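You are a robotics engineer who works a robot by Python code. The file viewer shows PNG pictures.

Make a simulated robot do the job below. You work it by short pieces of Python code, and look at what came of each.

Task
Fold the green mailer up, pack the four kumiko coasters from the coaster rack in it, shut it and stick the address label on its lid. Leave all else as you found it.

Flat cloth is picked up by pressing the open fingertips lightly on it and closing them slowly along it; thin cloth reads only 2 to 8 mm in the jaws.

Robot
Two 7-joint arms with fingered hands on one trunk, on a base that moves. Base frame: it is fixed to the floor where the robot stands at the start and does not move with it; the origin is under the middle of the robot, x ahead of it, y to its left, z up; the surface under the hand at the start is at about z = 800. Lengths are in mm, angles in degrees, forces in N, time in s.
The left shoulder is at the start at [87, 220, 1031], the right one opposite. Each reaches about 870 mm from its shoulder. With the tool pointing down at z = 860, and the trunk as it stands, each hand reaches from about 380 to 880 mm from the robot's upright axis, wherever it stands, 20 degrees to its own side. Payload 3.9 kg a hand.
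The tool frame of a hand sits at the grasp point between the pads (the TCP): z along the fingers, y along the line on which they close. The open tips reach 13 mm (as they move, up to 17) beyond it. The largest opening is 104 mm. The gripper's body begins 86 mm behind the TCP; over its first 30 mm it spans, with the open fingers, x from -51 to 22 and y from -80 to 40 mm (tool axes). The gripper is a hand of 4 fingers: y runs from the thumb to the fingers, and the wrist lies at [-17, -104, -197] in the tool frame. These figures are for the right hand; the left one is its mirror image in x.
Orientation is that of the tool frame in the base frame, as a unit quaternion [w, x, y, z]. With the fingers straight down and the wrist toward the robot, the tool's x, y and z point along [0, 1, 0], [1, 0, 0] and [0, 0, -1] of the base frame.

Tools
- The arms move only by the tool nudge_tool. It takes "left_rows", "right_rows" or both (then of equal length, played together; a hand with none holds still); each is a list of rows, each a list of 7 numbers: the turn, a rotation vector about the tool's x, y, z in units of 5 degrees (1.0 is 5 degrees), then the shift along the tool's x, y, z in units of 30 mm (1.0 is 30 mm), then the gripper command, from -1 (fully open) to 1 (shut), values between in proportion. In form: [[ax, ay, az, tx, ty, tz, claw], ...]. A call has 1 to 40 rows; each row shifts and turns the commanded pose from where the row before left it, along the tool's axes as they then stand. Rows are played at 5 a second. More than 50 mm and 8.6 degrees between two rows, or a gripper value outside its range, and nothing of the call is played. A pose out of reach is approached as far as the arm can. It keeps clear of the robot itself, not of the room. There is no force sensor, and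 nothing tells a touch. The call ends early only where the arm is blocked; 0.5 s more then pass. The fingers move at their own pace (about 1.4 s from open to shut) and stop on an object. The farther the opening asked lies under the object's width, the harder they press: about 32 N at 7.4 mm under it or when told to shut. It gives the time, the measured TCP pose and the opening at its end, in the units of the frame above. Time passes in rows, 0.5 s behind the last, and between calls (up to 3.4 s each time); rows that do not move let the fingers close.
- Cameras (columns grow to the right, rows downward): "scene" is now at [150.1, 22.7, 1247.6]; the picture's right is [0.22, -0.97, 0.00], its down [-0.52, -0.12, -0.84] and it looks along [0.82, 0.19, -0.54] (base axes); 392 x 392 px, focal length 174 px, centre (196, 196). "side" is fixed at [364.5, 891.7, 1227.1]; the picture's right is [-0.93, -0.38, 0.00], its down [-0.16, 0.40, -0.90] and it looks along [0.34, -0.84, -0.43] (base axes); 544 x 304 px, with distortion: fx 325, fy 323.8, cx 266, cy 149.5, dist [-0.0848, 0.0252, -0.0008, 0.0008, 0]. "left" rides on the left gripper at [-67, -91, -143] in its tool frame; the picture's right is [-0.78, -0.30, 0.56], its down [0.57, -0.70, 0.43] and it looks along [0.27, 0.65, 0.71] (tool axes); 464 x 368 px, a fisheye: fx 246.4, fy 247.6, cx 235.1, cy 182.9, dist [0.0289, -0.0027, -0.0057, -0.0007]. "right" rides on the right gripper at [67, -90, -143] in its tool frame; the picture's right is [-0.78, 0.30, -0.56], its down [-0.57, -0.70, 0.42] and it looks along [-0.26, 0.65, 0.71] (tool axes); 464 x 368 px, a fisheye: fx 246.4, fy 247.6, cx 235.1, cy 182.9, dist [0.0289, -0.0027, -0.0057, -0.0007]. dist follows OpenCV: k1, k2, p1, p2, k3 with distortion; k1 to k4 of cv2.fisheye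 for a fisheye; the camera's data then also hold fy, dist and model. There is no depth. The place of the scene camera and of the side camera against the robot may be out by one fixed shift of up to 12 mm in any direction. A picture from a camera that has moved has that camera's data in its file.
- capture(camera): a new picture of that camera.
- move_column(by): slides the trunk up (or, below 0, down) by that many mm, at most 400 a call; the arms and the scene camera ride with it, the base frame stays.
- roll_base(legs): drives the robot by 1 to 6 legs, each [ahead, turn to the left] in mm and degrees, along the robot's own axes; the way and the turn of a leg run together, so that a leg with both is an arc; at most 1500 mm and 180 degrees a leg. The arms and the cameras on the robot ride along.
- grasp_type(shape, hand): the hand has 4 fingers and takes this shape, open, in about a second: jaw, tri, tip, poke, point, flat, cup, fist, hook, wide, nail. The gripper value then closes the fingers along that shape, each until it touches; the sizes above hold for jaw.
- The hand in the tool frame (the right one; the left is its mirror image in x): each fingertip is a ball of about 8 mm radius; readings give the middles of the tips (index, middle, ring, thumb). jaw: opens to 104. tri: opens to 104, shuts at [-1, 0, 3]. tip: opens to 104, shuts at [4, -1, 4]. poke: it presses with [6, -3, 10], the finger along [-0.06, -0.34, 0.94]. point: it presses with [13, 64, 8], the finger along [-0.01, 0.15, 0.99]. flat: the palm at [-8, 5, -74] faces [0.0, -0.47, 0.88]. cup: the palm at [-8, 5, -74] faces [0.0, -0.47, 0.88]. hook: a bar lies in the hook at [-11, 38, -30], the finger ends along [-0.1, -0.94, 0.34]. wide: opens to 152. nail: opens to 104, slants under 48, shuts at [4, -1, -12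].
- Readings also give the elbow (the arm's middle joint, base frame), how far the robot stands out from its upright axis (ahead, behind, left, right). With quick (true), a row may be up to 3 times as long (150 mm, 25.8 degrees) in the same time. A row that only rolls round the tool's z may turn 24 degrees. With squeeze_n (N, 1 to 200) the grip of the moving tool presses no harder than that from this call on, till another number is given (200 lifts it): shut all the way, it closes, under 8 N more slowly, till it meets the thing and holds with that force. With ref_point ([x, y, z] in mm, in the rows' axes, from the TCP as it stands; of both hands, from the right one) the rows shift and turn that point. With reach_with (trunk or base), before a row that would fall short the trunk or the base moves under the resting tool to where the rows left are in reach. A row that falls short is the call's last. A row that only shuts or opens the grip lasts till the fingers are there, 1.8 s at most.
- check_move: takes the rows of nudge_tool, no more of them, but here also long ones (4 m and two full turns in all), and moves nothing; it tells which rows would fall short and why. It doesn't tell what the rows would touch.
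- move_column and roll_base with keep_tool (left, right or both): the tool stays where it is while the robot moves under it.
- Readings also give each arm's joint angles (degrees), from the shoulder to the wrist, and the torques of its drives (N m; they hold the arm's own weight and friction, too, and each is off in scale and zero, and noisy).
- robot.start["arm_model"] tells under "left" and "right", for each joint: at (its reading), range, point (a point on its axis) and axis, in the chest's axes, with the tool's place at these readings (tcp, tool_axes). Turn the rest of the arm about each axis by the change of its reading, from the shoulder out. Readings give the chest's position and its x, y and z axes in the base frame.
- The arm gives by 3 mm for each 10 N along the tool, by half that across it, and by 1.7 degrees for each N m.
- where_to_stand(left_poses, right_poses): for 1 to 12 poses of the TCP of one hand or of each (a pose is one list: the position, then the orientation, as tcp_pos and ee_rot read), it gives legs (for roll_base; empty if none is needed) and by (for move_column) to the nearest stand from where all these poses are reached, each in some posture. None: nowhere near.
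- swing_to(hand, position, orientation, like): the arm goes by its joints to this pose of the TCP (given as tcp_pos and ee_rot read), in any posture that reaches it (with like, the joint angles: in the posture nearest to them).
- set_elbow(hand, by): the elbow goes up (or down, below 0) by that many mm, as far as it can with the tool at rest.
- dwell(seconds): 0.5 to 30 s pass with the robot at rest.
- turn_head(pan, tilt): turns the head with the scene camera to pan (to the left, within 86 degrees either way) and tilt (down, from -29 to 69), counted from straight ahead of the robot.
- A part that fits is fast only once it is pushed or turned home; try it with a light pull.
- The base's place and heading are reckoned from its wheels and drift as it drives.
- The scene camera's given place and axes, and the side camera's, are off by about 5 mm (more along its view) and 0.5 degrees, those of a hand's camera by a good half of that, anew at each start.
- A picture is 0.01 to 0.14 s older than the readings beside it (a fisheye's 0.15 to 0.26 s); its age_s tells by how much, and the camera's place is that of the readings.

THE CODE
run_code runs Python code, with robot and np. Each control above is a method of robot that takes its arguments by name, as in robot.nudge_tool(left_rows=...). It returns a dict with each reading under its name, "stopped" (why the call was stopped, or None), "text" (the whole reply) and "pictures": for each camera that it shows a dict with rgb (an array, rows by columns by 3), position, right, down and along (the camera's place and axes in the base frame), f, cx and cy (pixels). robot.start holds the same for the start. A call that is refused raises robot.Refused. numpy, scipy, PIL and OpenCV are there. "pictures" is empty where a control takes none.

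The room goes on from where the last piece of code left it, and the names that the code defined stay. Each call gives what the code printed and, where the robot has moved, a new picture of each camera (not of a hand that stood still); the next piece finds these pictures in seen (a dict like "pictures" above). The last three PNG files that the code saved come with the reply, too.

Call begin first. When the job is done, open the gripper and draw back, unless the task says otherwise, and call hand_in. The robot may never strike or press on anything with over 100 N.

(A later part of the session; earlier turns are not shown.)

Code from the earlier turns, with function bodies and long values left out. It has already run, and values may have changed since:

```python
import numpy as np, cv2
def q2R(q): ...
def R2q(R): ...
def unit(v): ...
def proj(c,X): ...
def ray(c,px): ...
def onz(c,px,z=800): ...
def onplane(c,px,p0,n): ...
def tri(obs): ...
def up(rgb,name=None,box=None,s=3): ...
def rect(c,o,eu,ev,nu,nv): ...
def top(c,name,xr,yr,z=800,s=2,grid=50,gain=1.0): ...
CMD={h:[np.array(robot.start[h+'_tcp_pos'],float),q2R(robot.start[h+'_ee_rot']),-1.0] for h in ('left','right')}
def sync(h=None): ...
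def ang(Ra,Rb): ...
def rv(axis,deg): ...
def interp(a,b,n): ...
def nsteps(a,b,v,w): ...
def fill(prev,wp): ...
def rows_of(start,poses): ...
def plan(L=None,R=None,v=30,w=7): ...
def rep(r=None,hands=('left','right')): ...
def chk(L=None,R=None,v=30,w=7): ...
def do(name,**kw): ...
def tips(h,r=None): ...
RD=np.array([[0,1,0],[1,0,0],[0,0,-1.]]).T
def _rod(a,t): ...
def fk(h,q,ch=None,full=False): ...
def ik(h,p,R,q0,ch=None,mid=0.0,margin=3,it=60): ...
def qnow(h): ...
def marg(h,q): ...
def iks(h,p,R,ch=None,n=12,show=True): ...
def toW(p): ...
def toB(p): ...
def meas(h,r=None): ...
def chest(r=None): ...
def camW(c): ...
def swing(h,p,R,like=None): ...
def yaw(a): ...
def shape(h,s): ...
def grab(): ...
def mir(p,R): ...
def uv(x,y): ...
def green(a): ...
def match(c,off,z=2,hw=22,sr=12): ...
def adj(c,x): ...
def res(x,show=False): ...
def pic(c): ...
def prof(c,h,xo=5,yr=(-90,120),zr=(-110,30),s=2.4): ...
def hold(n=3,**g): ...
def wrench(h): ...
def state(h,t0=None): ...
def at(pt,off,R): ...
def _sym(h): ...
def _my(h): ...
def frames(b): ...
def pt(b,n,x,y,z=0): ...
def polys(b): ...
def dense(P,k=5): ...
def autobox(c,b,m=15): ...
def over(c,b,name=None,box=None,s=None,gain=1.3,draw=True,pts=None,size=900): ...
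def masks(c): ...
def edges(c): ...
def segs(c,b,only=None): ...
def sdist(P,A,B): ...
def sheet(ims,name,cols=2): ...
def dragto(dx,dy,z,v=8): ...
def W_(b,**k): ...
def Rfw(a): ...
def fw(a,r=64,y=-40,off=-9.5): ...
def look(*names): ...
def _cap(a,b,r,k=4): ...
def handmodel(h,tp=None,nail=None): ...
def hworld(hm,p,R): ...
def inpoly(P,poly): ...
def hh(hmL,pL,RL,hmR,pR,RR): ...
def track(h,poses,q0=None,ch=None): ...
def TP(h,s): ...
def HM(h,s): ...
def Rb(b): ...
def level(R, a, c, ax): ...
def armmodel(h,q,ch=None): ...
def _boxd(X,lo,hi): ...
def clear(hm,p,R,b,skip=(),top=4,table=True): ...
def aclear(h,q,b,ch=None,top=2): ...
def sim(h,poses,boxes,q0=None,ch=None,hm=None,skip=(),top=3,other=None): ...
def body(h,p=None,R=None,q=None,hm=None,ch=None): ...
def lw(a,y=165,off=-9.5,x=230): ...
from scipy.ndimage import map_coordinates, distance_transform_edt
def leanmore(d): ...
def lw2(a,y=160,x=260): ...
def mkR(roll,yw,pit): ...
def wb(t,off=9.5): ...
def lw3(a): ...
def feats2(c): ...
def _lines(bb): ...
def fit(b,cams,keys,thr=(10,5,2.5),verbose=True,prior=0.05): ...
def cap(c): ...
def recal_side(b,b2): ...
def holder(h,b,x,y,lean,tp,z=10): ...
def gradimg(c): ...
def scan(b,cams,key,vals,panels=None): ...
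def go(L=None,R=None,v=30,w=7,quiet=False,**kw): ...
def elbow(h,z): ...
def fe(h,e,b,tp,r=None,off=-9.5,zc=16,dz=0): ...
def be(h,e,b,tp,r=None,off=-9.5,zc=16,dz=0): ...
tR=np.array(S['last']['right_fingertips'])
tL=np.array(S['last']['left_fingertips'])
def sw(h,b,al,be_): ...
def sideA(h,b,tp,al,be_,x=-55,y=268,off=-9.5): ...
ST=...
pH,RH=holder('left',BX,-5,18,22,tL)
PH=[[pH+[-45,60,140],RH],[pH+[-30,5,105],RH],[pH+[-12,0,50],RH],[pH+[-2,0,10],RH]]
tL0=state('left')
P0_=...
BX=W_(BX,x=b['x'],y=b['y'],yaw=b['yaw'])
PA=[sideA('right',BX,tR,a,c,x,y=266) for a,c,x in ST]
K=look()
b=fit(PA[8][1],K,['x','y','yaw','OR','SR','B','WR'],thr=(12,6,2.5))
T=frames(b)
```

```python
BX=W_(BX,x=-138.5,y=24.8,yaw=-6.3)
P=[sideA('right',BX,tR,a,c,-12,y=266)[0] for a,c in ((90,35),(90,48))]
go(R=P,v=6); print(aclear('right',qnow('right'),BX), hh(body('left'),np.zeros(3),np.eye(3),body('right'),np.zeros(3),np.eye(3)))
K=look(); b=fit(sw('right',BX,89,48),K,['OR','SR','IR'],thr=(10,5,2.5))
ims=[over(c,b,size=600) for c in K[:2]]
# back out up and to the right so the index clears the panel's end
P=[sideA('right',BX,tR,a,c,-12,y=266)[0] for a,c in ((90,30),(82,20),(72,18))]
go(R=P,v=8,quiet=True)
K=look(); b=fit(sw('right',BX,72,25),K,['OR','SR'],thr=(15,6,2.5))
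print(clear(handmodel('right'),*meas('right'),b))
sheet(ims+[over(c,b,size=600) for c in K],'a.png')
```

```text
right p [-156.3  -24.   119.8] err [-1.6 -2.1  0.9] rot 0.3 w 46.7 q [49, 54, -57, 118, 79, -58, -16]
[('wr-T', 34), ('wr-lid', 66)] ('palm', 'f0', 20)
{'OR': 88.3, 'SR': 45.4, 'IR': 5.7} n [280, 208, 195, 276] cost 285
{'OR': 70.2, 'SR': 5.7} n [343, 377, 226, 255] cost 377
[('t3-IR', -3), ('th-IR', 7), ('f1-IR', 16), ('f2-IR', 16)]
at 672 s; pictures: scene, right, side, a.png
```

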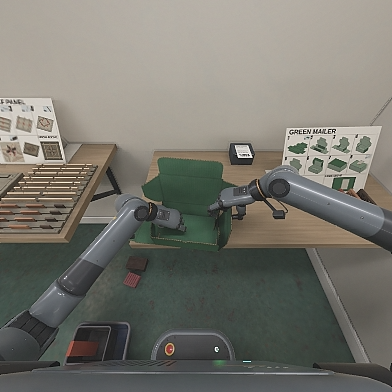

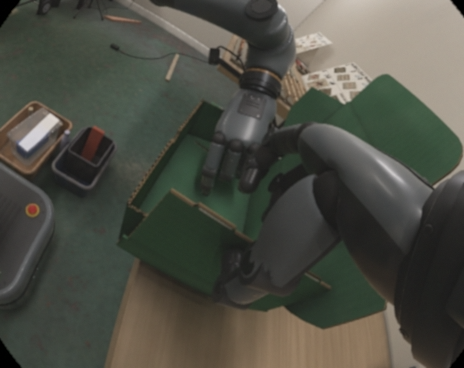

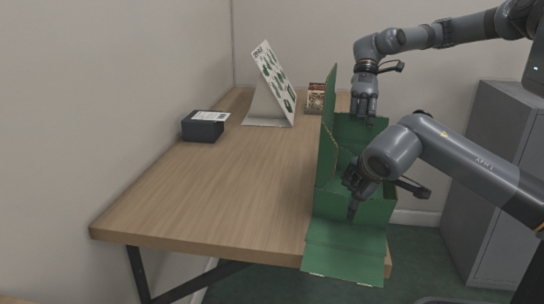

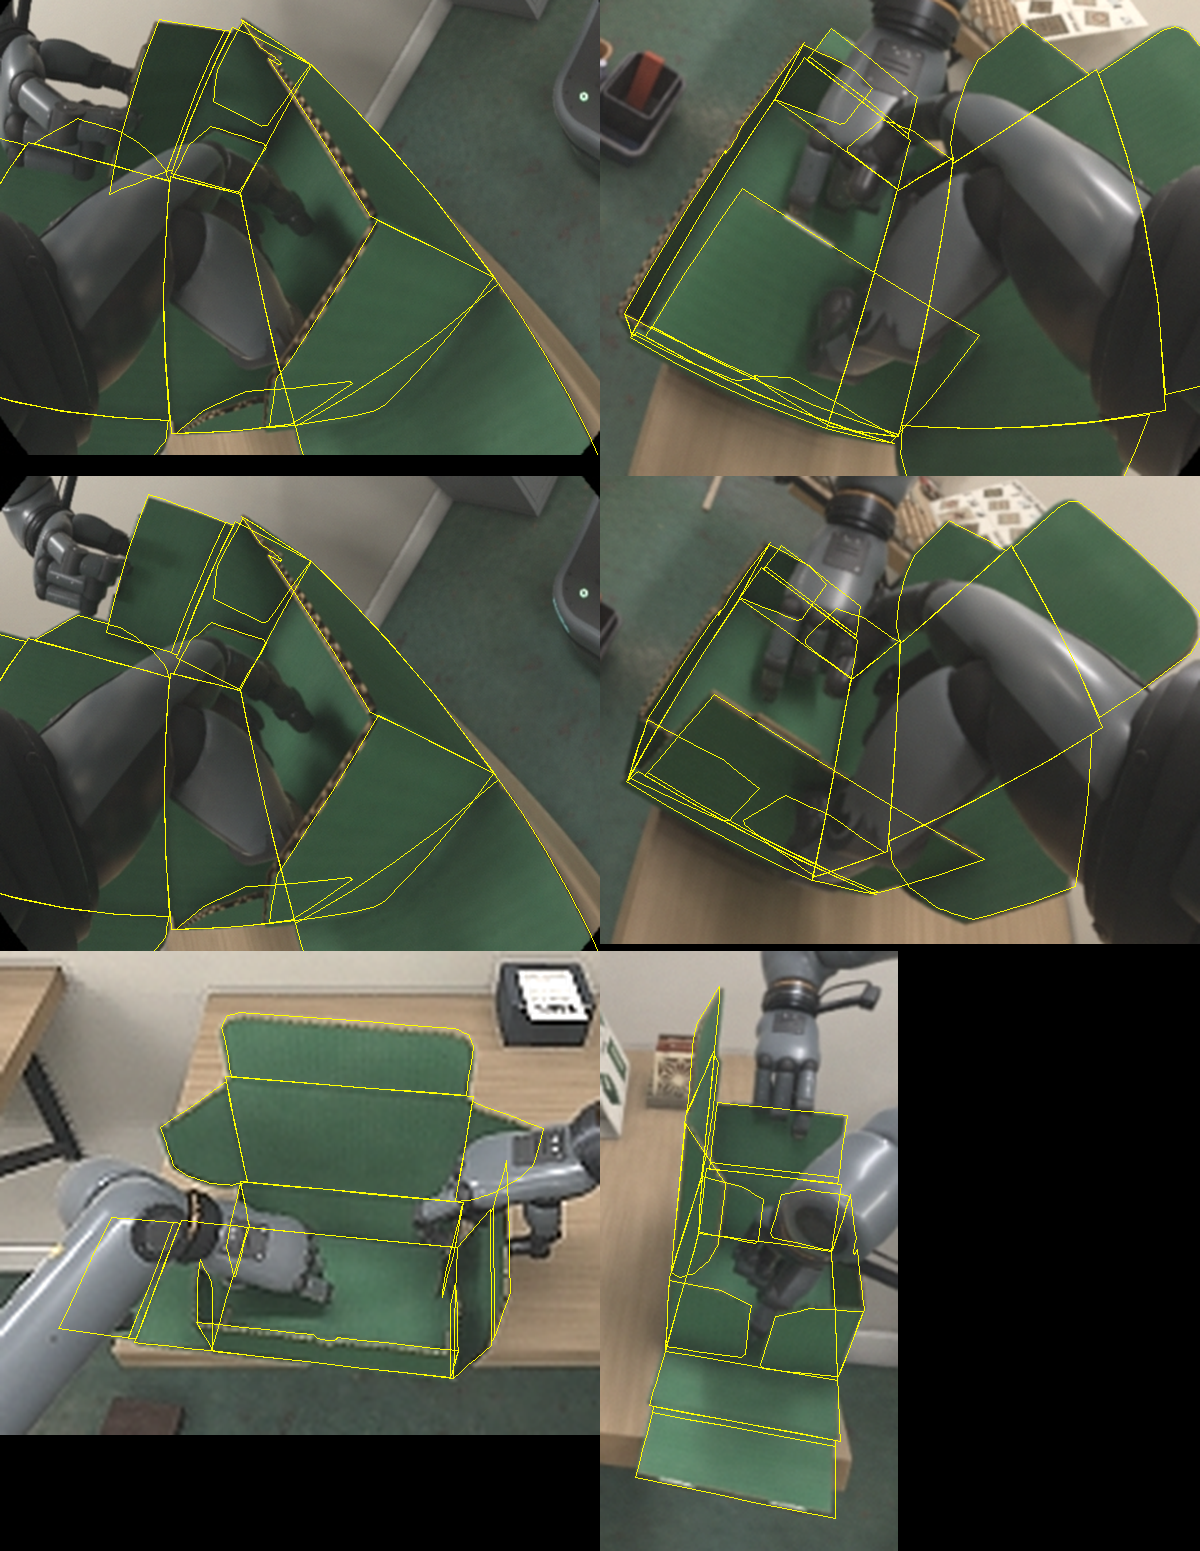

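```python
p=CMD['right'][0].copy(); u=Rb(BX)@np.array([0,-1,0])
go(R=[[p+u*15],[p+u*20+[0,0,45]],[p+u*110+[-10,0,45]]],v=12)
shape('right','jaw'); do('dwell',seconds=0.8); hold(2,right=-1)
K=look(); b=fit(sw('right',BX,68,16),K,['OR','SR'],thr=(15,6,2.5)); BX=b
def jawtips(h,w):
    t=np.array([[7+5*w/104,w/2+8,4],[-11,w/2+8,4],[-30-5*w/104,w/2+8,0.5],[0,-w/2-8.5,2.5]])
    if h=='left': t[:,0]*=-1
    return t
def sideC(h,b,al,be_,r,w,pit,x=5,off=-9.5):
    s=1 if h=='left' else -1; bb=sw(h,b,al,be_); R=Rb(b)@yaw(-s*90)@rv([0,1,0],pit)@RD; t=jawtips(h,w)
    return [at(pt(bb,'IL' if s>0 else 'IR',x,s*(206.5+r),off),t[1],R),R,1-2*w/104],bb,t
def pair(h,b,al,be_,r,zt,x=5):
    s=1 if h=='left' else -1; bb=sw(h,b,al,be_); k='L' if s>0 else 'R'
    A=pt(bb,'I'+k,x,s*(206.5+r),-9.5); B=pt(bb,'O'+k,x,s*(120.4+zt),-9.5); d=A-B
    return np.linalg.norm(d)-16.5,-np.degrees(np.arcsin(d[2]/np.linalg.norm(d)))
for a,c,r,zt in ((89,60,55,62),(89,80,55,62),(89,95,55,60),(89,110,55,58),(89,125,54,55),(89,140,52,50),(89,155,50,42),(90,168,50,35),(90,180,50,30)): print(a,c,np.round(pair('right',BX,a,c,r,zt),1))
```

```text
right p [-187.6 -205.4  179.9] err [-2.8 -1.   0.1] rot 0.3 w 47.6 q [24, 88, -26, 123, 124, -54, -54]
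right jaw [[12.3, 57.3, 3.1], [-10.9, 51.1, 4.7], [-33.6, 51.8, 2.4], [0.1, -58.6, 1.4]]
right w 95.8 [[11.5, 57.3, 3.6], [-11.2, 59.7, 4.5], [-35.0, 60.6, -0.1], [0.5, -60.2, 1.7]]
{'OR': 75.6, 'SR': -19.5} n [472, 251, 282, 288] cost 359
89 60 [ 64.8 -47.3]
89 80 [ 62.  -32.7]
89 95 [ 59.6 -22.9]
89 110 [ 55.7 -13. ]
89 125 [49.4 -4.4]
89 140 [40.8  1.6]
89 155 [30.2  2.8]
90 168 [20.2  4. ]
90 180 [10.  3.]
at 681 s; pictures: scene, right, side
```

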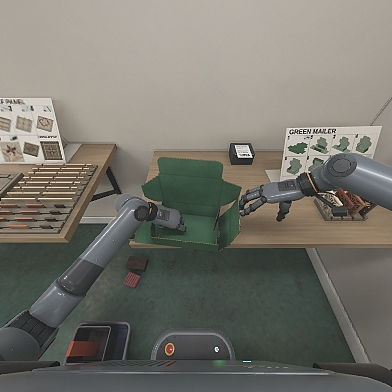

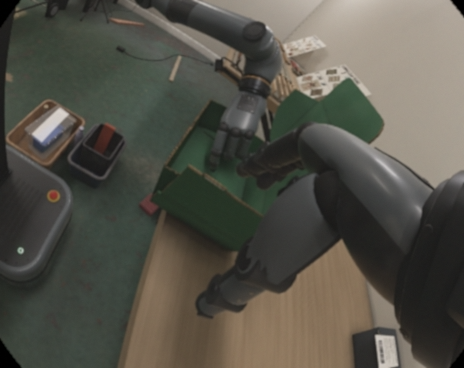

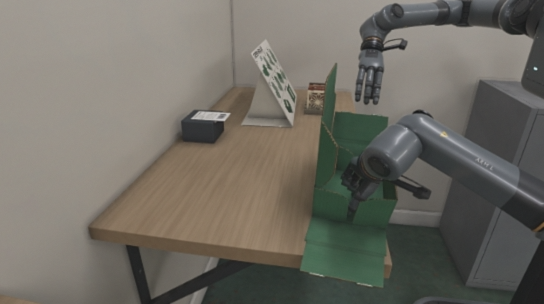

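```python
def scan2(h,b,cams,As,Bs):
    k='L' if h=='left' else 'R'; G=[np.minimum(gradimg(c),0.8) for c in cams]; best=(-1,)
    for a in As:
        for c_ in Bs:
            P=polys(sw(h,b,a,c_)); X=np.vstack([dense(P[n+k],10) for n in 'OI']); sc=0
            for c,g in zip(cams,G):
                A=proj(c,X); sc+=map_coordinates(g,[A[:,1]-0.5,A[:,0]-0.5],order=1,cval=0).mean()
            if sc>best[0]: best=(sc,a,c_)
    print('side',h,best); return sw(h,b,best[1],best[2])
BX=scan2('right',BX,K,range(50,85,2),range(-10,40,2))
sheet([over(c,BX,size=600) for c in K],'a.png')
SC=[(64,14,55,62,-38),(72,18,55,62,-38),(80,20,55,62,-38),(87,28,55,62,-37),(89,45,55,62,-36),(89,62,55,62,-34),(89,80,55,62,-32),(89,95,55,58.5,-22.5),(89,110,55,55,-13),(89,118,55,51.5,-8.5),(89,127,54,48,-4),(89,135,53,43.5,0),(89,142,52,39.5,1.6),(89,149,51,35,2.5),(89,155,50,30,3),(89.5,162,50,25,3.5),(90,168,50,20,4),(90,174,50,15,3.5),(90,180,50,10,3)]
PC=[sideC('right',BX,*s_) for s_ in SC]
HB=body('left'); q=None
for (wp,bb,t),s_ in zip(PC,SC):
    print(s_[:2],end=''); tr=sim('right',[wp],bb,q0=q,hm=handmodel('right',t,False),other=HB,top=4,skip=[('t0','IR'),('t1','IR'),('t2','IR')]); q=tr[0][0]
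```

```text
side right (np.float32(2.117851), 58, 24)
(64, 14)  [4, 42, 0, 103, 115, -78, -72] m37  [('wr-rack', 138), ('wr-table', 139)] [('f1-IR', -3), ('f0-IR', -3), ('f2-IR', -2), ('f2-WR', 40)] ('t0', 'f0', 181)
(72, 18)  [5, 39, -1, 105, 111, -77, -69] m37  [('wr-table', 147), ('wr-rack', 159)] [('f1-IR', 1), ('f0-IR', 1), ('f2-IR', 2), ('f2-WR', 39)] ('t0', 'f0', 164)
(80, 20)  [6, 37, -2, 107, 108, -75, -67] m36  [('wr-table', 150), ('wr-WR', 155)] [('f1-IR', 3), ('f0-IR', 3), ('f2-IR', 4), ('palm-WR', 35)] ('t1', 'f2', 146)
(87, 28)  [7, 36, -5, 109, 105, -73, -64] m35  [('wr-WR', 131), ('fore-WR', 153)] [('f1-IR', 5), ('f0-IR', 5), ('f2-IR', 7), ('palm-WR', 31)] ('t1', 'f2', 122)
(89, 45)  [8, 35, -9, 109, 102, -70, -63] m34  [('wr-WR', 110), ('fore-WR', 135)] [('f1-IR', 7), ('f0-IR', 7), ('f2-IR', 10), ('t3-OR', 22)] ('t1', 'f2', 99)
(89, 62)  [9, 35, -12, 109, 99, -69, -62] m34  [('wr-WR', 96), ('fore-WR', 122)] [('f0-IR', 8), ('f1-IR', 8), ('t3-OR', 9), ('t3-SR', 9)] ('t1', 'f2', 84)
(89, 80)  [10, 36, -15, 108, 97, -67, -62] m35  [('wr-WR', 84), ('fore-WR', 109)] [('t3-OR', 1), ('th-OR', 4), ('th-SR', 5), ('t3-SR', 9)] ('t0', 'f0', 70)
(89, 95)  [14, 40, -22, 111, 90, -64, -53] m32  [('wr-WR', 64), ('fore-WR', 106)] [('t3-OR', 0), ('th-OR', 1), ('th-SR', 2), ('th-IR', 8)] ('t0', 'f0', 59)
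(89, 110)  [20, 45, -30, 113, 83, -63, -44] m31  [('wr-WR', 47), ('wr-lid', 98)] [('th-OR', -1), ('th-SR', -1), ('t3-OR', 0), ('th-IR', 6)] ('t0', 'f0', 52)
(89, 118)  [24, 47, -35, 113, 81, -63, -40] m31  [('wr-WR', 40), ('wr-lid', 87)] [('th-OR', -3), ('th-SR', -2), ('t3-OR', -1), ('th-IR', 5)] ('f0', 'f0', 48)
(89, 127)  [28, 49, -40, 113, 78, -62, -36] m30  [('wr-WR', 35), ('wr-lid', 76)] [('th-OR', -3), ('th-SR', -1), ('t3-OR', 0), ('th-IR', 6)] ('f0', 'f0', 46)
(89, 135)  [31, 50, -45, 113, 77, -63, -32] m30  [('wr-WR', 31), ('wr-lid', 65)] [('th-OR', -3), ('th-SR', -1), ('t3-OR', 0), ('th-IR', 4)] ('f0', 'f0', 46)
(89, 142)  [33, 52, -47, 113, 77, -62, -31] m31  [('wr-WR', 29), ('wr-lid', 62)] [('th-OR', -3), ('th-SR', -2), ('t3-OR', 0), ('th-IR', 4)] ('f0', 'f0', 46)
(89, 149)  [35, 53, -49, 113, 77, -61, -31] m31  [('wr-WR', 28), ('wr-lid', 61)] [('th-OR', -2), ('th-SR', -2), ('t3-OR', 0), ('th-IR', 5)] ('f0', 'f0', 47)
(89, 155)  [36, 53, -51, 113, 77, -60, -30] m31  [('wr-WR', 26), ('wr-lid', 61)] [('th-OR', -2), ('th-SR', -1), ('t3-OR', 0), ('th-IR', 5)] ('f0', 'f0', 48)
(89.5, 162)  [36, 54, -52, 112, 77, -59, -30] m31  [('wr-WR', 25), ('wr-lid', 61)] [('th-OR', -1), ('th-SR', -1), ('t3-OR', 0), ('th-IR', 5)] ('f0', 'f0', 50)
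(90, 168)  [37, 54, -53, 112, 77, -59, -30] m31  [('wr-WR', 24), ('wr-lid', 61)] [('th-OR', -1), ('th-SR', -1), ('t3-OR', 0), ('t1-BR', 3)] ('f0', 'f0', 53)
(90, 174)  [37, 55, -53, 112, 78, -58, -31] m31  [('wr-WR', 24), ('wr-lid', 65)] [('t1-BR', -2), ('th-OR', 0), ('t3-OR', 0), ('th-SR', 0)] ('f0', 'f0', 57)
(90, 180)  [36, 55, -53, 112, 79, -57, -32] m31  [('wr-WR', 25), ('wr-lid', 69)] [('t1-BR', -7), ('t2-BR', -4), ('f1-BR', -1), ('t3-OR', 0)] ('f0', 'f0', 61)
at 681 s; pictures: a.png
```

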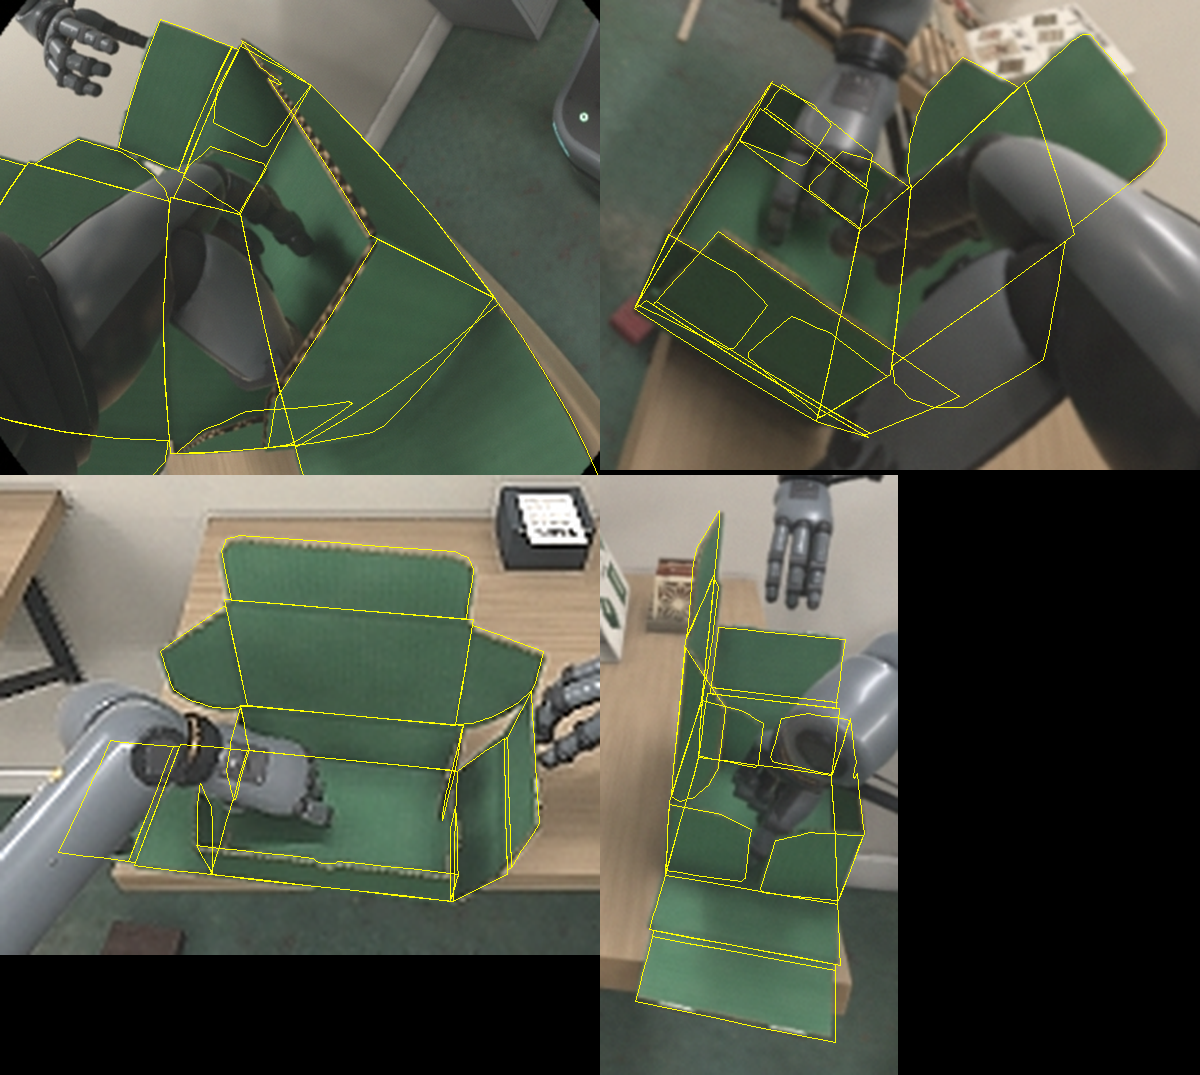

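```python
import inspect
print(BX)
print(SC)
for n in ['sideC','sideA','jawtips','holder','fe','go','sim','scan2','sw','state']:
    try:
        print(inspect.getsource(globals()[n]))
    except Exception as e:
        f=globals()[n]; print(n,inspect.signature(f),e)
cs=look()
sheet([over(c,BX) for c in cs],'a.png',2)
```

```text
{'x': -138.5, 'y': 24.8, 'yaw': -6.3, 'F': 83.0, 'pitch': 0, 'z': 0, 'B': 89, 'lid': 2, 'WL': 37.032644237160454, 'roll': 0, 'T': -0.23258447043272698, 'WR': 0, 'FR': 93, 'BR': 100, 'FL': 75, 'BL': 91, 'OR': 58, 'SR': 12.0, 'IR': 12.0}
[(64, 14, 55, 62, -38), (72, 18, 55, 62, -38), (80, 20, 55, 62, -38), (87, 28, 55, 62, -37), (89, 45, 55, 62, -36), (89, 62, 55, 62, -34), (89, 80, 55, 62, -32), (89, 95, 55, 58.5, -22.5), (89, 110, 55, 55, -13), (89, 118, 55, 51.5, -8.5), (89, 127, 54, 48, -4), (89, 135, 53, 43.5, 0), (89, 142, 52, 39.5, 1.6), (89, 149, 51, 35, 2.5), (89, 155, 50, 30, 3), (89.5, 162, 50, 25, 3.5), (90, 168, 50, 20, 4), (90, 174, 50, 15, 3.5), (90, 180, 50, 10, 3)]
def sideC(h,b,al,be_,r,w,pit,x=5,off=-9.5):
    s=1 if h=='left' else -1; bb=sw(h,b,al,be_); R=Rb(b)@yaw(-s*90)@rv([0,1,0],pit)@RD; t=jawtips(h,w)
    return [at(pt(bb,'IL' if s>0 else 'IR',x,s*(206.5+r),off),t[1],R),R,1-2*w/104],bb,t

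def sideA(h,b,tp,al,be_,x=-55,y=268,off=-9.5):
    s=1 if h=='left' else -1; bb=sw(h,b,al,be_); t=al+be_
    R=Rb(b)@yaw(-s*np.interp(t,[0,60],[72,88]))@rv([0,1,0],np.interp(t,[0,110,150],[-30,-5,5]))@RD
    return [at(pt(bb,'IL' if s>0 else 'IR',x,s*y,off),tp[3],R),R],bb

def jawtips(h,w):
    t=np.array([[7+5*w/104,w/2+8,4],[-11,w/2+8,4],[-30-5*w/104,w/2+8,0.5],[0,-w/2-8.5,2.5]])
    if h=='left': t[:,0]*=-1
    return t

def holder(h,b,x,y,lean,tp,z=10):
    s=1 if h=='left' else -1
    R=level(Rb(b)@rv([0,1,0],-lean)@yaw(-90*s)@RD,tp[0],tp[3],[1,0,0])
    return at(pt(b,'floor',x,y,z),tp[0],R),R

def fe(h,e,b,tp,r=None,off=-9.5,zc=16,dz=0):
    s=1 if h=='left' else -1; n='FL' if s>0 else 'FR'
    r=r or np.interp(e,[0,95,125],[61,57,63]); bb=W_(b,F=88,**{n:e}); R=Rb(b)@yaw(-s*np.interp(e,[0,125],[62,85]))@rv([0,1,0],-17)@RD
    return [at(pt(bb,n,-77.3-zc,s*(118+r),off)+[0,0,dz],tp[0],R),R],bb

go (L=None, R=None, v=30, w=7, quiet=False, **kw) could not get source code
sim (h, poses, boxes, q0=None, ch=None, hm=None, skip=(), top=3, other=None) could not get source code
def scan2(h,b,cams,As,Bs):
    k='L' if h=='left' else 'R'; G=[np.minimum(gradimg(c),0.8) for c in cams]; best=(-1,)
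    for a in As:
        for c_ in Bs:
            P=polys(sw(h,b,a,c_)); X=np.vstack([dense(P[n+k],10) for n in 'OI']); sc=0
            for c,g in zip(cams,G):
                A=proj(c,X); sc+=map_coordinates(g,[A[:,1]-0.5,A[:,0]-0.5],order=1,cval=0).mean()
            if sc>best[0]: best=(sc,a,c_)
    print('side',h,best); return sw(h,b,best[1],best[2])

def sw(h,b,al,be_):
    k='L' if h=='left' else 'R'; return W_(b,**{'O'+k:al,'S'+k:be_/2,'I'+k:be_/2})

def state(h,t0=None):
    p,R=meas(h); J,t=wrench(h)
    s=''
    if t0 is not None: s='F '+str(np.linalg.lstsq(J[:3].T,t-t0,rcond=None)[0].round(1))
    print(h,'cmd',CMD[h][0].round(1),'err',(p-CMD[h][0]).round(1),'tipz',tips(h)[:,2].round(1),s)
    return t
at 686 s; pictures: scene, side, a.png
```

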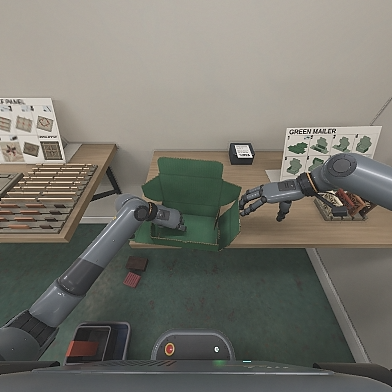

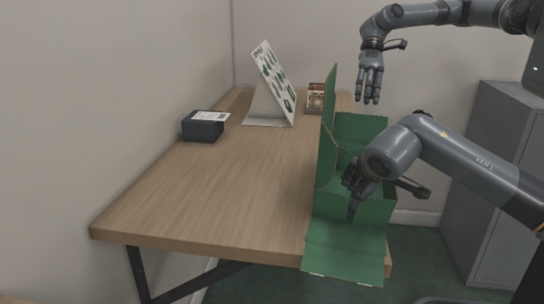

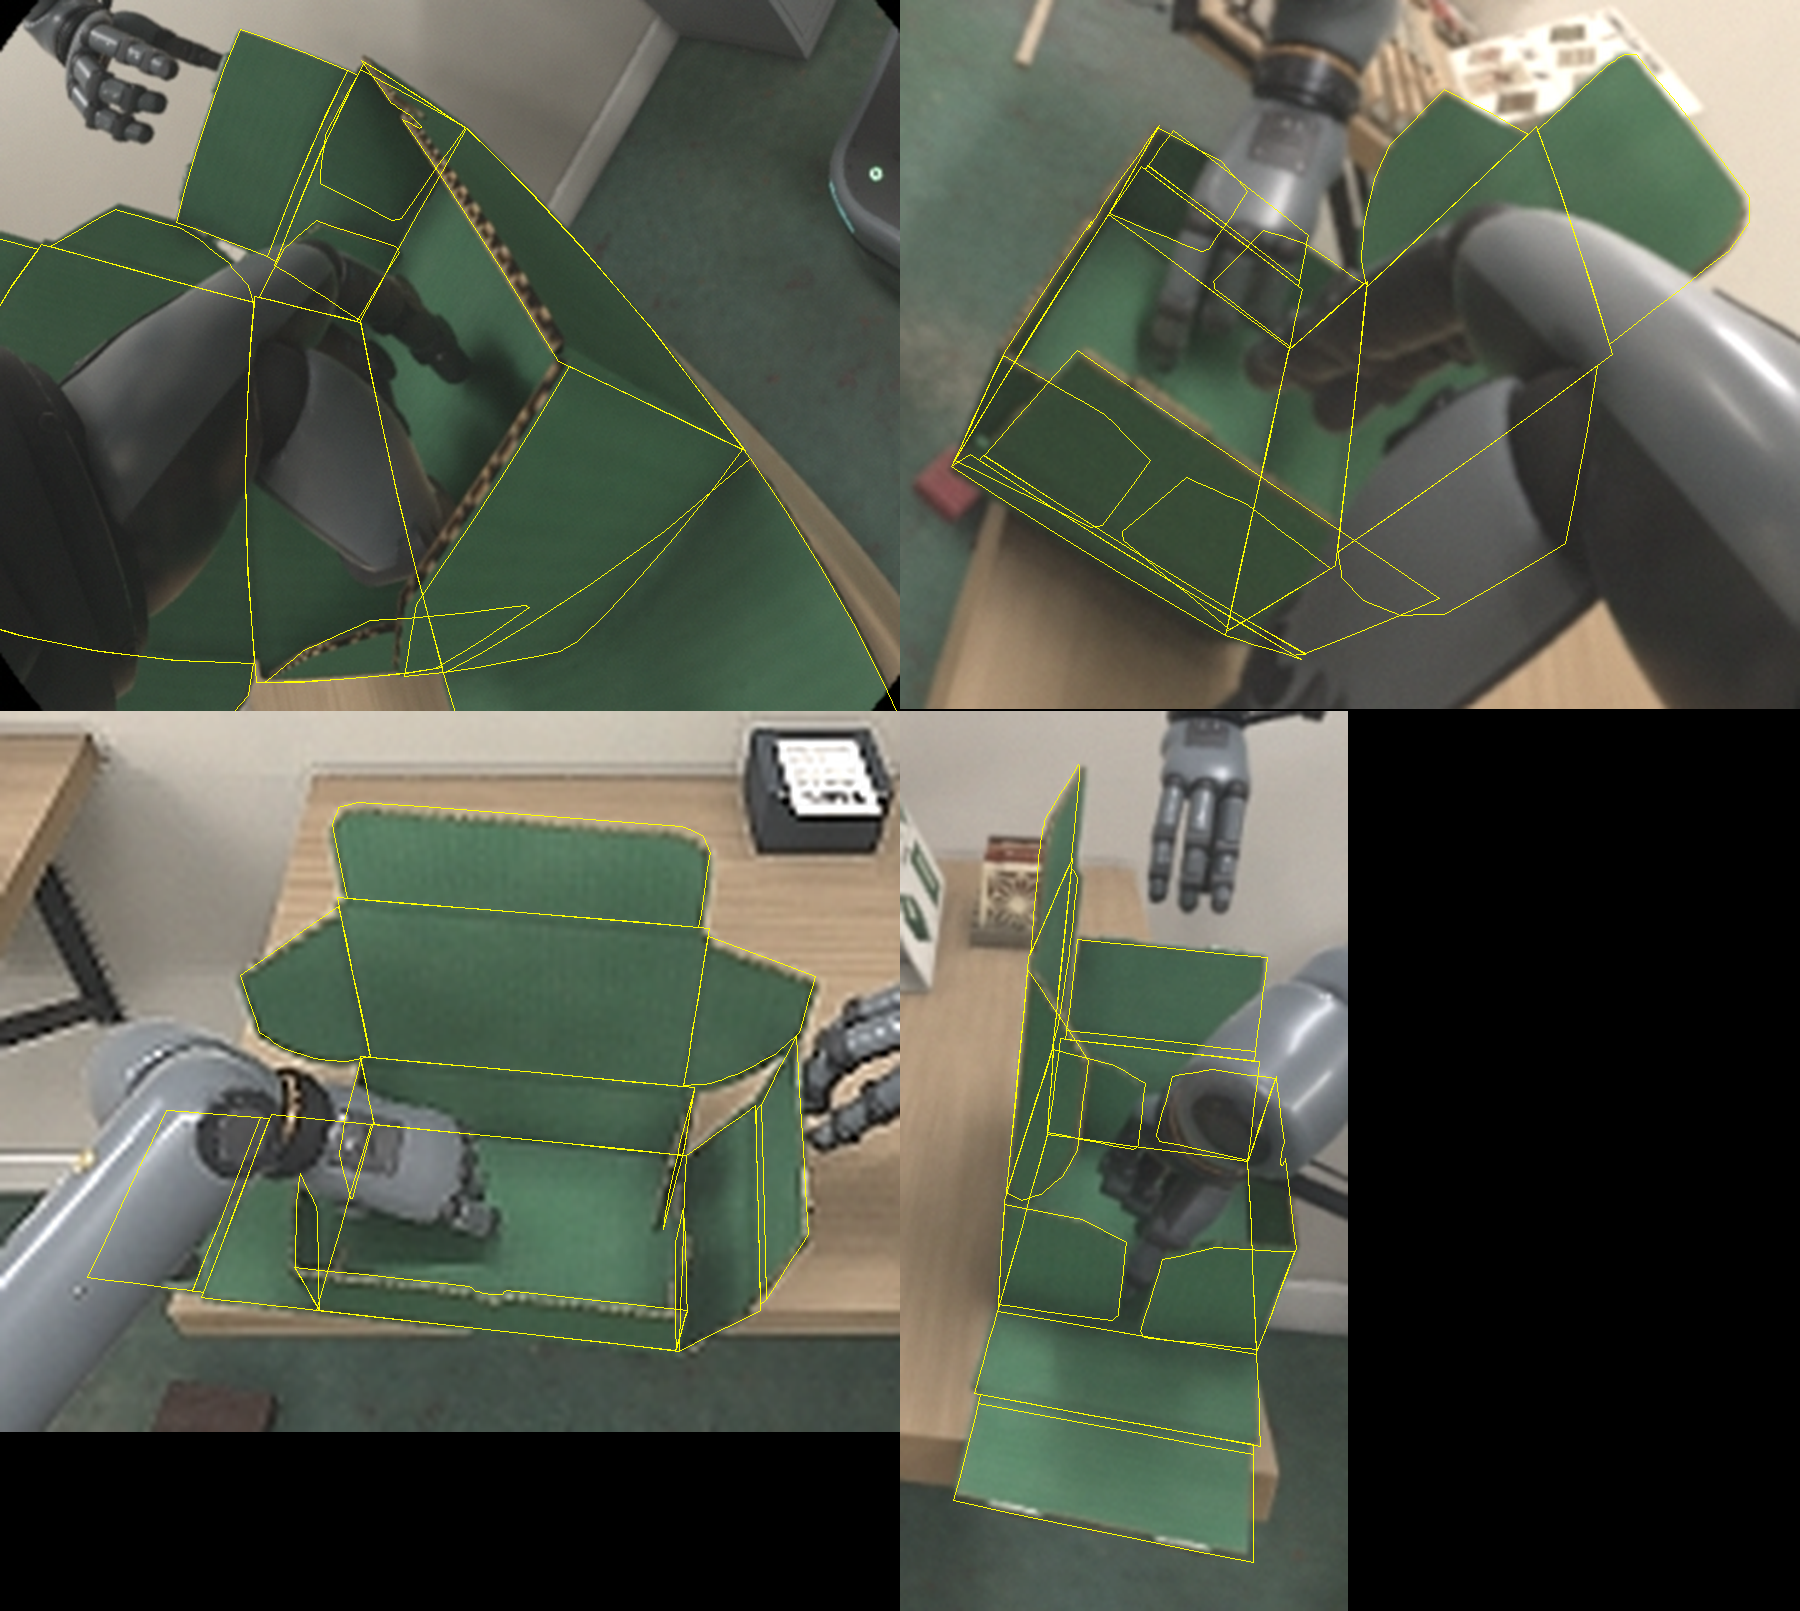

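```python
PC=[sideC('right',BX,*s) for s in SC]
A0=sideC('right',BX,56,22,55,62,-38,off=-28)
print(CMD['right'][0].round(1),CMD['right'][2], tips('right').round(1))
def tipsat(P,t): return (P[0]+t@P[1].T)
print('A0',A0[0][0].round(1),tipsat(A0[0],A0[2]).round(0).tolist())
for s,p in zip(SC,PC): print(s,p[0][0].round(1),tipsat(p[0],p[2])[[1,3]].round(0).tolist())
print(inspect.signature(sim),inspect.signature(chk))
sim('right',[A0[0]]+[p[0] for p in PC],[BX]+[p[1] for p in PC])
```

```text
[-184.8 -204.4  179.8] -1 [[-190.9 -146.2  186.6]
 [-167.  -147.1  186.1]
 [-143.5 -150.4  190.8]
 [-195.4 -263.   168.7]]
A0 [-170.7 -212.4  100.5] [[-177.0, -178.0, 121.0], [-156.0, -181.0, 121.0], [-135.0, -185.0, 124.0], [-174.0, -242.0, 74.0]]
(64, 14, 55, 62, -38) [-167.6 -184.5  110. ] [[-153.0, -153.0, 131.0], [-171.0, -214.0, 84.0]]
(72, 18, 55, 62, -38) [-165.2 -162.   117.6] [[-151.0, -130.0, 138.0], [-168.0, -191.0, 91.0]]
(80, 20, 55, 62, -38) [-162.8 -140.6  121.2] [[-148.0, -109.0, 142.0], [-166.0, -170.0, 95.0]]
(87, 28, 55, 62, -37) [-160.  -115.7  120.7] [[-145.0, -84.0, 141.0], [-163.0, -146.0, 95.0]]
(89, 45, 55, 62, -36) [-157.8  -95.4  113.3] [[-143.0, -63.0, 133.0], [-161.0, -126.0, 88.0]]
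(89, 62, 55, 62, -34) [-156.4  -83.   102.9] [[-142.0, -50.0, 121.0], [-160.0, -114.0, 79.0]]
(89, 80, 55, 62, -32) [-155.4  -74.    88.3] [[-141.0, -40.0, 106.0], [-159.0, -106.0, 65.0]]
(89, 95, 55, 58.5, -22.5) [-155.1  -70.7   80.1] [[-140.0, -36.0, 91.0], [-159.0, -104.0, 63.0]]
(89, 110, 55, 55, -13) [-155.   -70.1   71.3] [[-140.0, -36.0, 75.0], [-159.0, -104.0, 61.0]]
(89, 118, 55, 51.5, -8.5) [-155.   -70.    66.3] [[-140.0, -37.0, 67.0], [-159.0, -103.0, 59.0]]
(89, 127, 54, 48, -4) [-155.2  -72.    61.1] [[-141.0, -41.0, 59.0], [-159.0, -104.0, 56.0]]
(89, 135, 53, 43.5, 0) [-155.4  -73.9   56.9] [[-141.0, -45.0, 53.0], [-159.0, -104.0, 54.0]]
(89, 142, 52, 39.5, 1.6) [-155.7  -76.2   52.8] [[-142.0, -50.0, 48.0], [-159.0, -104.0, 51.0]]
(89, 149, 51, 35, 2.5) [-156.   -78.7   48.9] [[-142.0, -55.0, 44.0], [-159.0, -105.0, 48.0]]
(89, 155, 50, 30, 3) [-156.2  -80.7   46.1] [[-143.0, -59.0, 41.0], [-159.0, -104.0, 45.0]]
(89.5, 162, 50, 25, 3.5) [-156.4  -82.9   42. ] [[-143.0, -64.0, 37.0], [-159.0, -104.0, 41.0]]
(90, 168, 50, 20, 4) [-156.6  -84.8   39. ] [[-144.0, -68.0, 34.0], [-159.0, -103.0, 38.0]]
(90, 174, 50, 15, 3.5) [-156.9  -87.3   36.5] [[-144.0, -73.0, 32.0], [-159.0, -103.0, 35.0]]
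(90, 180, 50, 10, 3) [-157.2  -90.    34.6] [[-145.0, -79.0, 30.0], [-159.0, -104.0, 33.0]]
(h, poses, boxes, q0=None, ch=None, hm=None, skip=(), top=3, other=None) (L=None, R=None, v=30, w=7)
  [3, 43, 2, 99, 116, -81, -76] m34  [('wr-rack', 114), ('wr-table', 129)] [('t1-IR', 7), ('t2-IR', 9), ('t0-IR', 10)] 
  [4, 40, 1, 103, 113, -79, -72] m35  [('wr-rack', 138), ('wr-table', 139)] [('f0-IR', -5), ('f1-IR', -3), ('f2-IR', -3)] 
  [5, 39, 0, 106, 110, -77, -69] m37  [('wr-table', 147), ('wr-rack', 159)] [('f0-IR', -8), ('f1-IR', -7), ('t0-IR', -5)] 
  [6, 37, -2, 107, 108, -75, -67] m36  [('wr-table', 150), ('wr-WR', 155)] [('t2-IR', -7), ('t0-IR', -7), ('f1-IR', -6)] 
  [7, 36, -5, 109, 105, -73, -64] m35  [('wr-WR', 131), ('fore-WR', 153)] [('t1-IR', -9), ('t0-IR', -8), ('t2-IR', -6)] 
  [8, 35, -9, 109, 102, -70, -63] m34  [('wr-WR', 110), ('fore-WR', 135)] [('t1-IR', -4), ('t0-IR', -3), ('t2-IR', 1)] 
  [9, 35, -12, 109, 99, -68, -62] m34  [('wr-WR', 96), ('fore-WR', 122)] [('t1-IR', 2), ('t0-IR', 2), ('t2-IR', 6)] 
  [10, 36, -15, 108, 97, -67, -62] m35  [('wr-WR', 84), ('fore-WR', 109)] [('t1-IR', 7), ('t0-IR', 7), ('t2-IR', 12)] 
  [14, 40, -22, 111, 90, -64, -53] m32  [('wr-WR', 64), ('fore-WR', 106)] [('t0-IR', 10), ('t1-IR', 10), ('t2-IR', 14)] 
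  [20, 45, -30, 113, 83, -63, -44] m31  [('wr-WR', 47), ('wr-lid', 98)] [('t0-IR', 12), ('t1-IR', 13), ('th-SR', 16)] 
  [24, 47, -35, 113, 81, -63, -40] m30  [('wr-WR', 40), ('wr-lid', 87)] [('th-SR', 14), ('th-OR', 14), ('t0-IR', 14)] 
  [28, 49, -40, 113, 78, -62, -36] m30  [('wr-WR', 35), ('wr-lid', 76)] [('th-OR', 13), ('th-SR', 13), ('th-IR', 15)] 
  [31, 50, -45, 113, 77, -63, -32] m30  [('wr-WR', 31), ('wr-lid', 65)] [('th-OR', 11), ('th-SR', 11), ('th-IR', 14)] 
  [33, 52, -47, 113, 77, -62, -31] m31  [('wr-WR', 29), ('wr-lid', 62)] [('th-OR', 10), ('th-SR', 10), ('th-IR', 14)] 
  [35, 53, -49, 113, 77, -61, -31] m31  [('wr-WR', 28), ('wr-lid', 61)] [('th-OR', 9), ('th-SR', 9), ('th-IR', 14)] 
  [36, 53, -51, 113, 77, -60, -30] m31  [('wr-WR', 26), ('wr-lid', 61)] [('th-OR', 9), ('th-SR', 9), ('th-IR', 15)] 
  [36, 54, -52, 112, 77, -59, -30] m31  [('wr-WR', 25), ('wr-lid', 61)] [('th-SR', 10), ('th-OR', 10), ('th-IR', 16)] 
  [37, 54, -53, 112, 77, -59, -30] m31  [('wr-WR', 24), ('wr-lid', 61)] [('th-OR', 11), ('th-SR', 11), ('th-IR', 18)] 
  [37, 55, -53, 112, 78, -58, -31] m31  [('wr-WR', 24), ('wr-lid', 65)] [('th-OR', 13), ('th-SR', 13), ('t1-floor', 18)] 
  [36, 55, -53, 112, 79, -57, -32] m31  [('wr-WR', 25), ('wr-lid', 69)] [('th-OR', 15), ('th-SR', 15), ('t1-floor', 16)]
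at 686 s; pictures: none, as the robot has not moved
```

```python
a=A0[0]
go(R=[[a[0]+[0,-12,70],a[1],a[2]],[a[0]+[0,-8,20],a[1],a[2]],a],v=25,squeeze_n=20)
tR0=state('right')
go(R=[p[0] for p in PC[:4]],v=10)
state('right',tR0); state('left',tL0)
cs=look()
b=scan2('right',BX,cs,range(76,96,2),range(16,70,3))
sheet([over(c,b) for c in cs],'a.png',2)
```

```text
right p [-170.5 -214.2   99.5] err [ 0.2 -1.8 -1. ] rot 0.4 w 61.7 q [8, 63, -16, 97, 138, -68, -87]
right cmd [-170.7 -212.4  100.5] err [ 0.2 -1.8 -1. ] tipz [120.1 120.8 123.6  72.7] 
right p [-161.6 -116.8  121. ] err [-1.6 -1.1  0.3] rot 0.3 w 61.3 q [16, 61, -25, 108, 131, -54, -76]
right cmd [-160.  -115.7  120.7] err [-1.6 -1.1  0.3] tipz [140.7 141.7 144.6  94.8] F [ 4.5  6.7 -2.2]
left cmd [-130.5   79.9    9.3] err [0.8 0.  9.2] tipz [13.  64.6 79.7 13.6] F [  2.8  -3.3 -15. ]
side right (np.float32(2.003373), 88, 25)
at 694 s; pictures: scene, right, side, a.png
```

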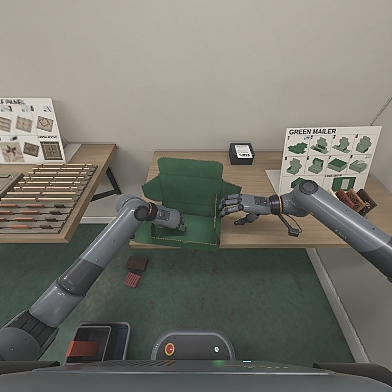

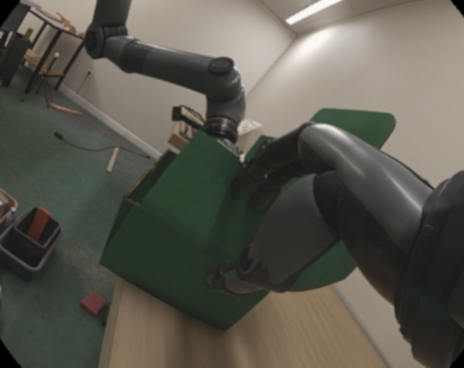

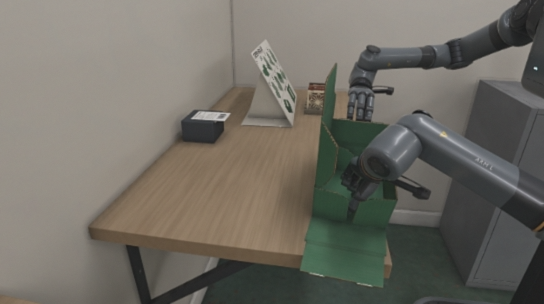

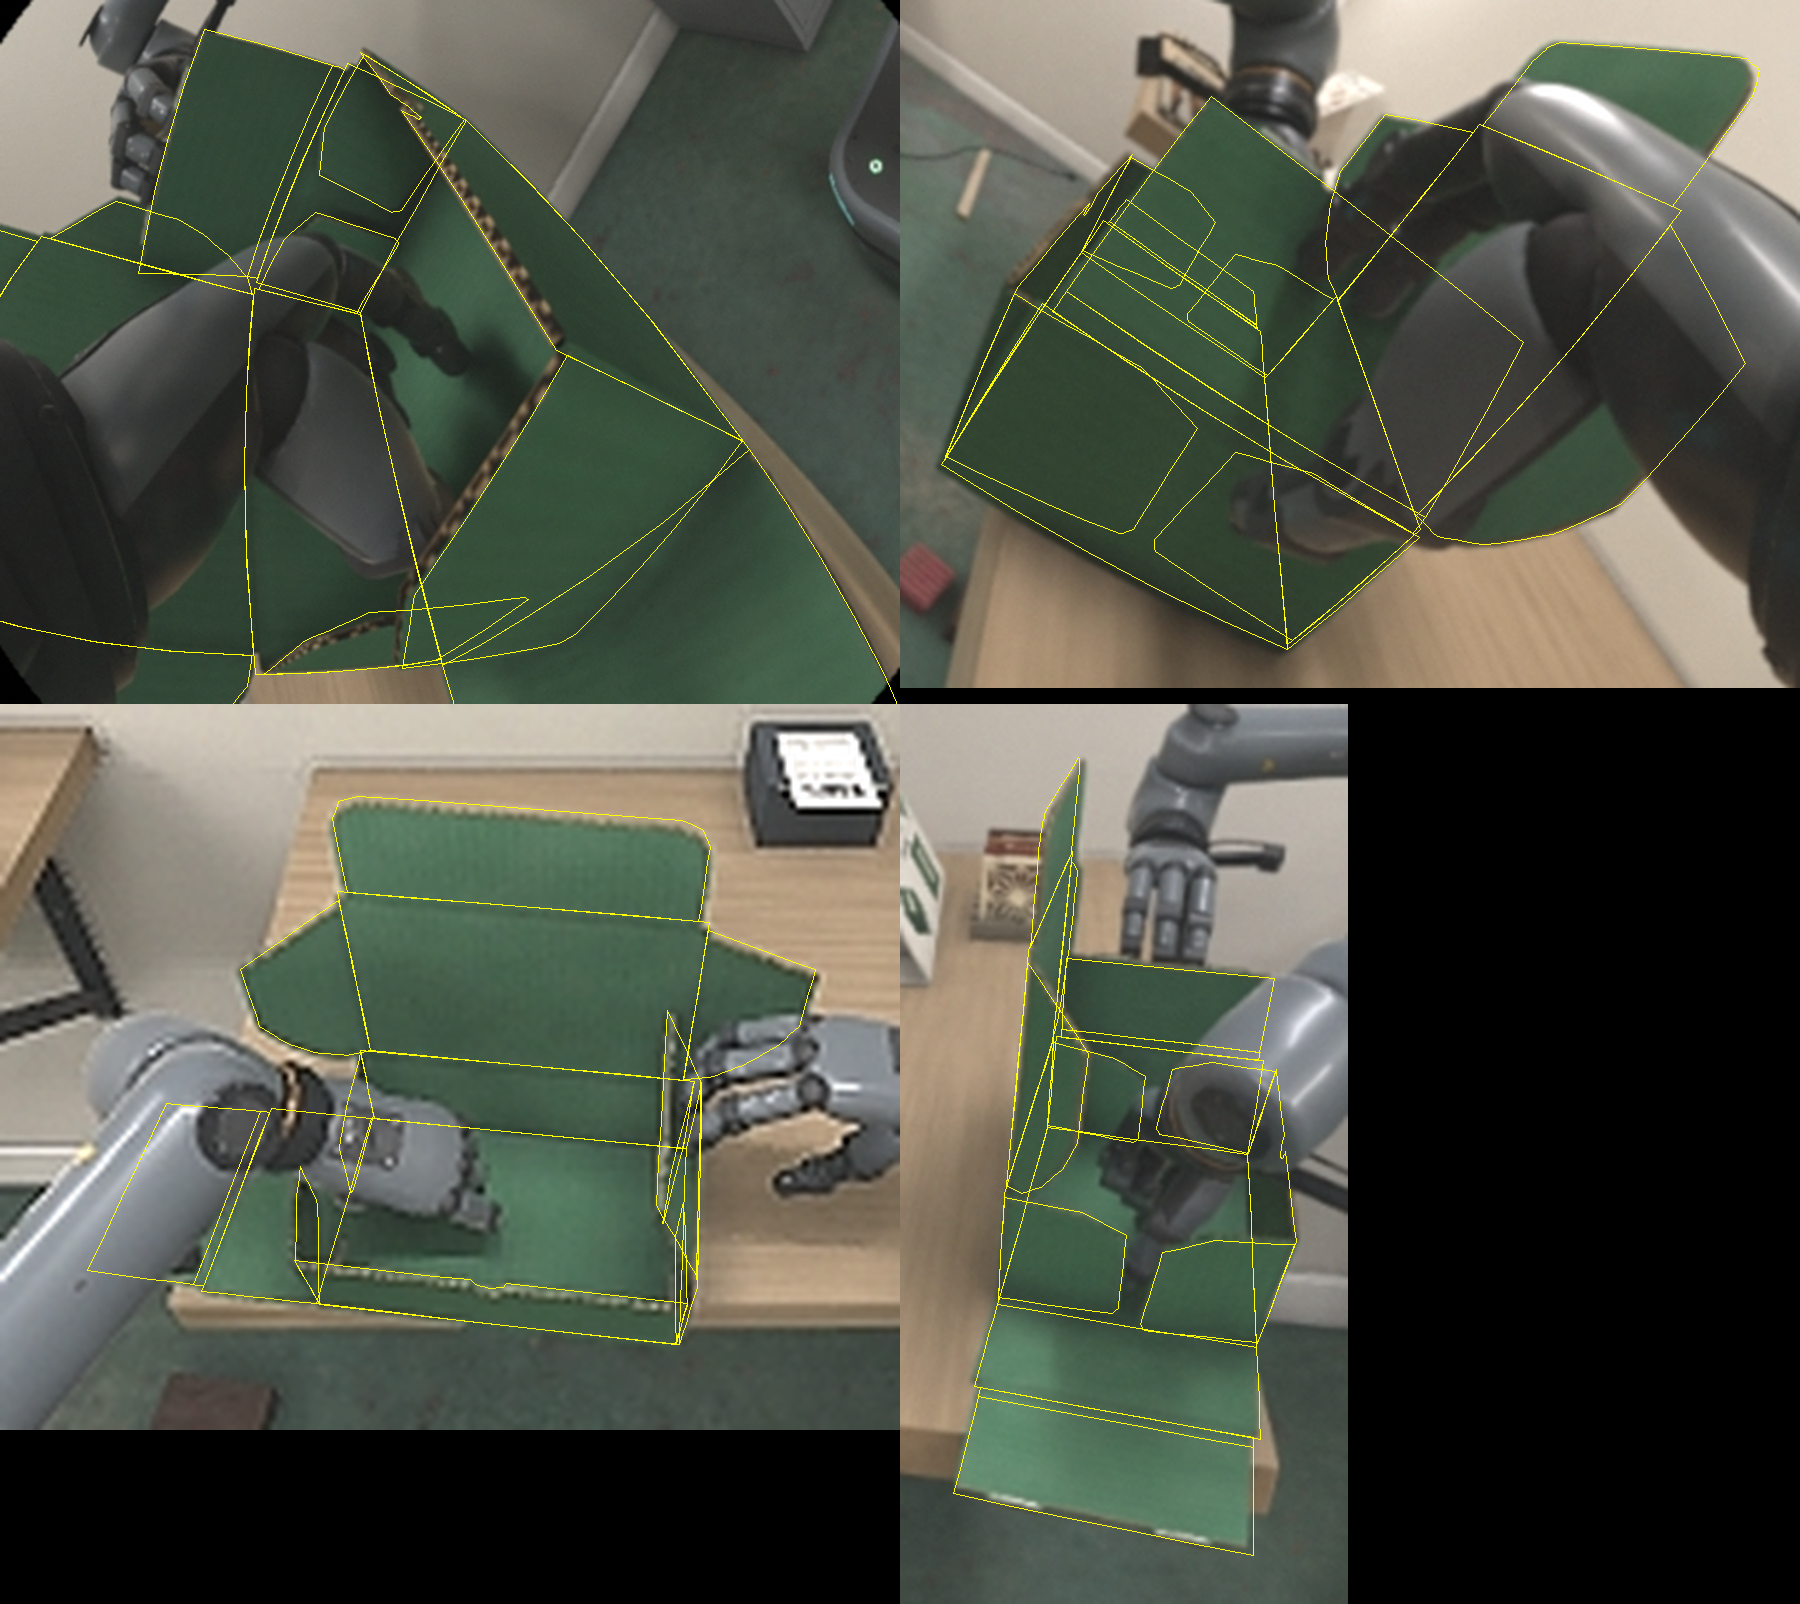

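```python
go(R=[p[0] for p in PC[4:8]],v=8)
state('right',tR0); state('left',tL0)
cs=look()
b=scan2('right',BX,cs,range(80,102,2),range(60,120,3))
sheet([over(c,b) for c in cs],'a.png',2)
```

```text
right p [-155.9  -70.9   81.3] err [-0.9 -0.2  1.2] rot 0.4 w 57.4 q [29, 61, -43, 112, 110, -44, -58]
right cmd [-155.1  -70.7   80.1] err [-0.9 -0.2  1.2] tipz [91.5 91.1 96.  63.6] F [ 5.9  8.2 -4.9]
left cmd [-130.5   79.9    9.3] err [0.7 0.1 9.3] tipz [13.1 64.7 79.8 14. ] F [  1.9  -2.2 -14.3]
side right (np.float32(2.006797), 86, 99)
at 697 s; pictures: scene, right, side, a.png
```

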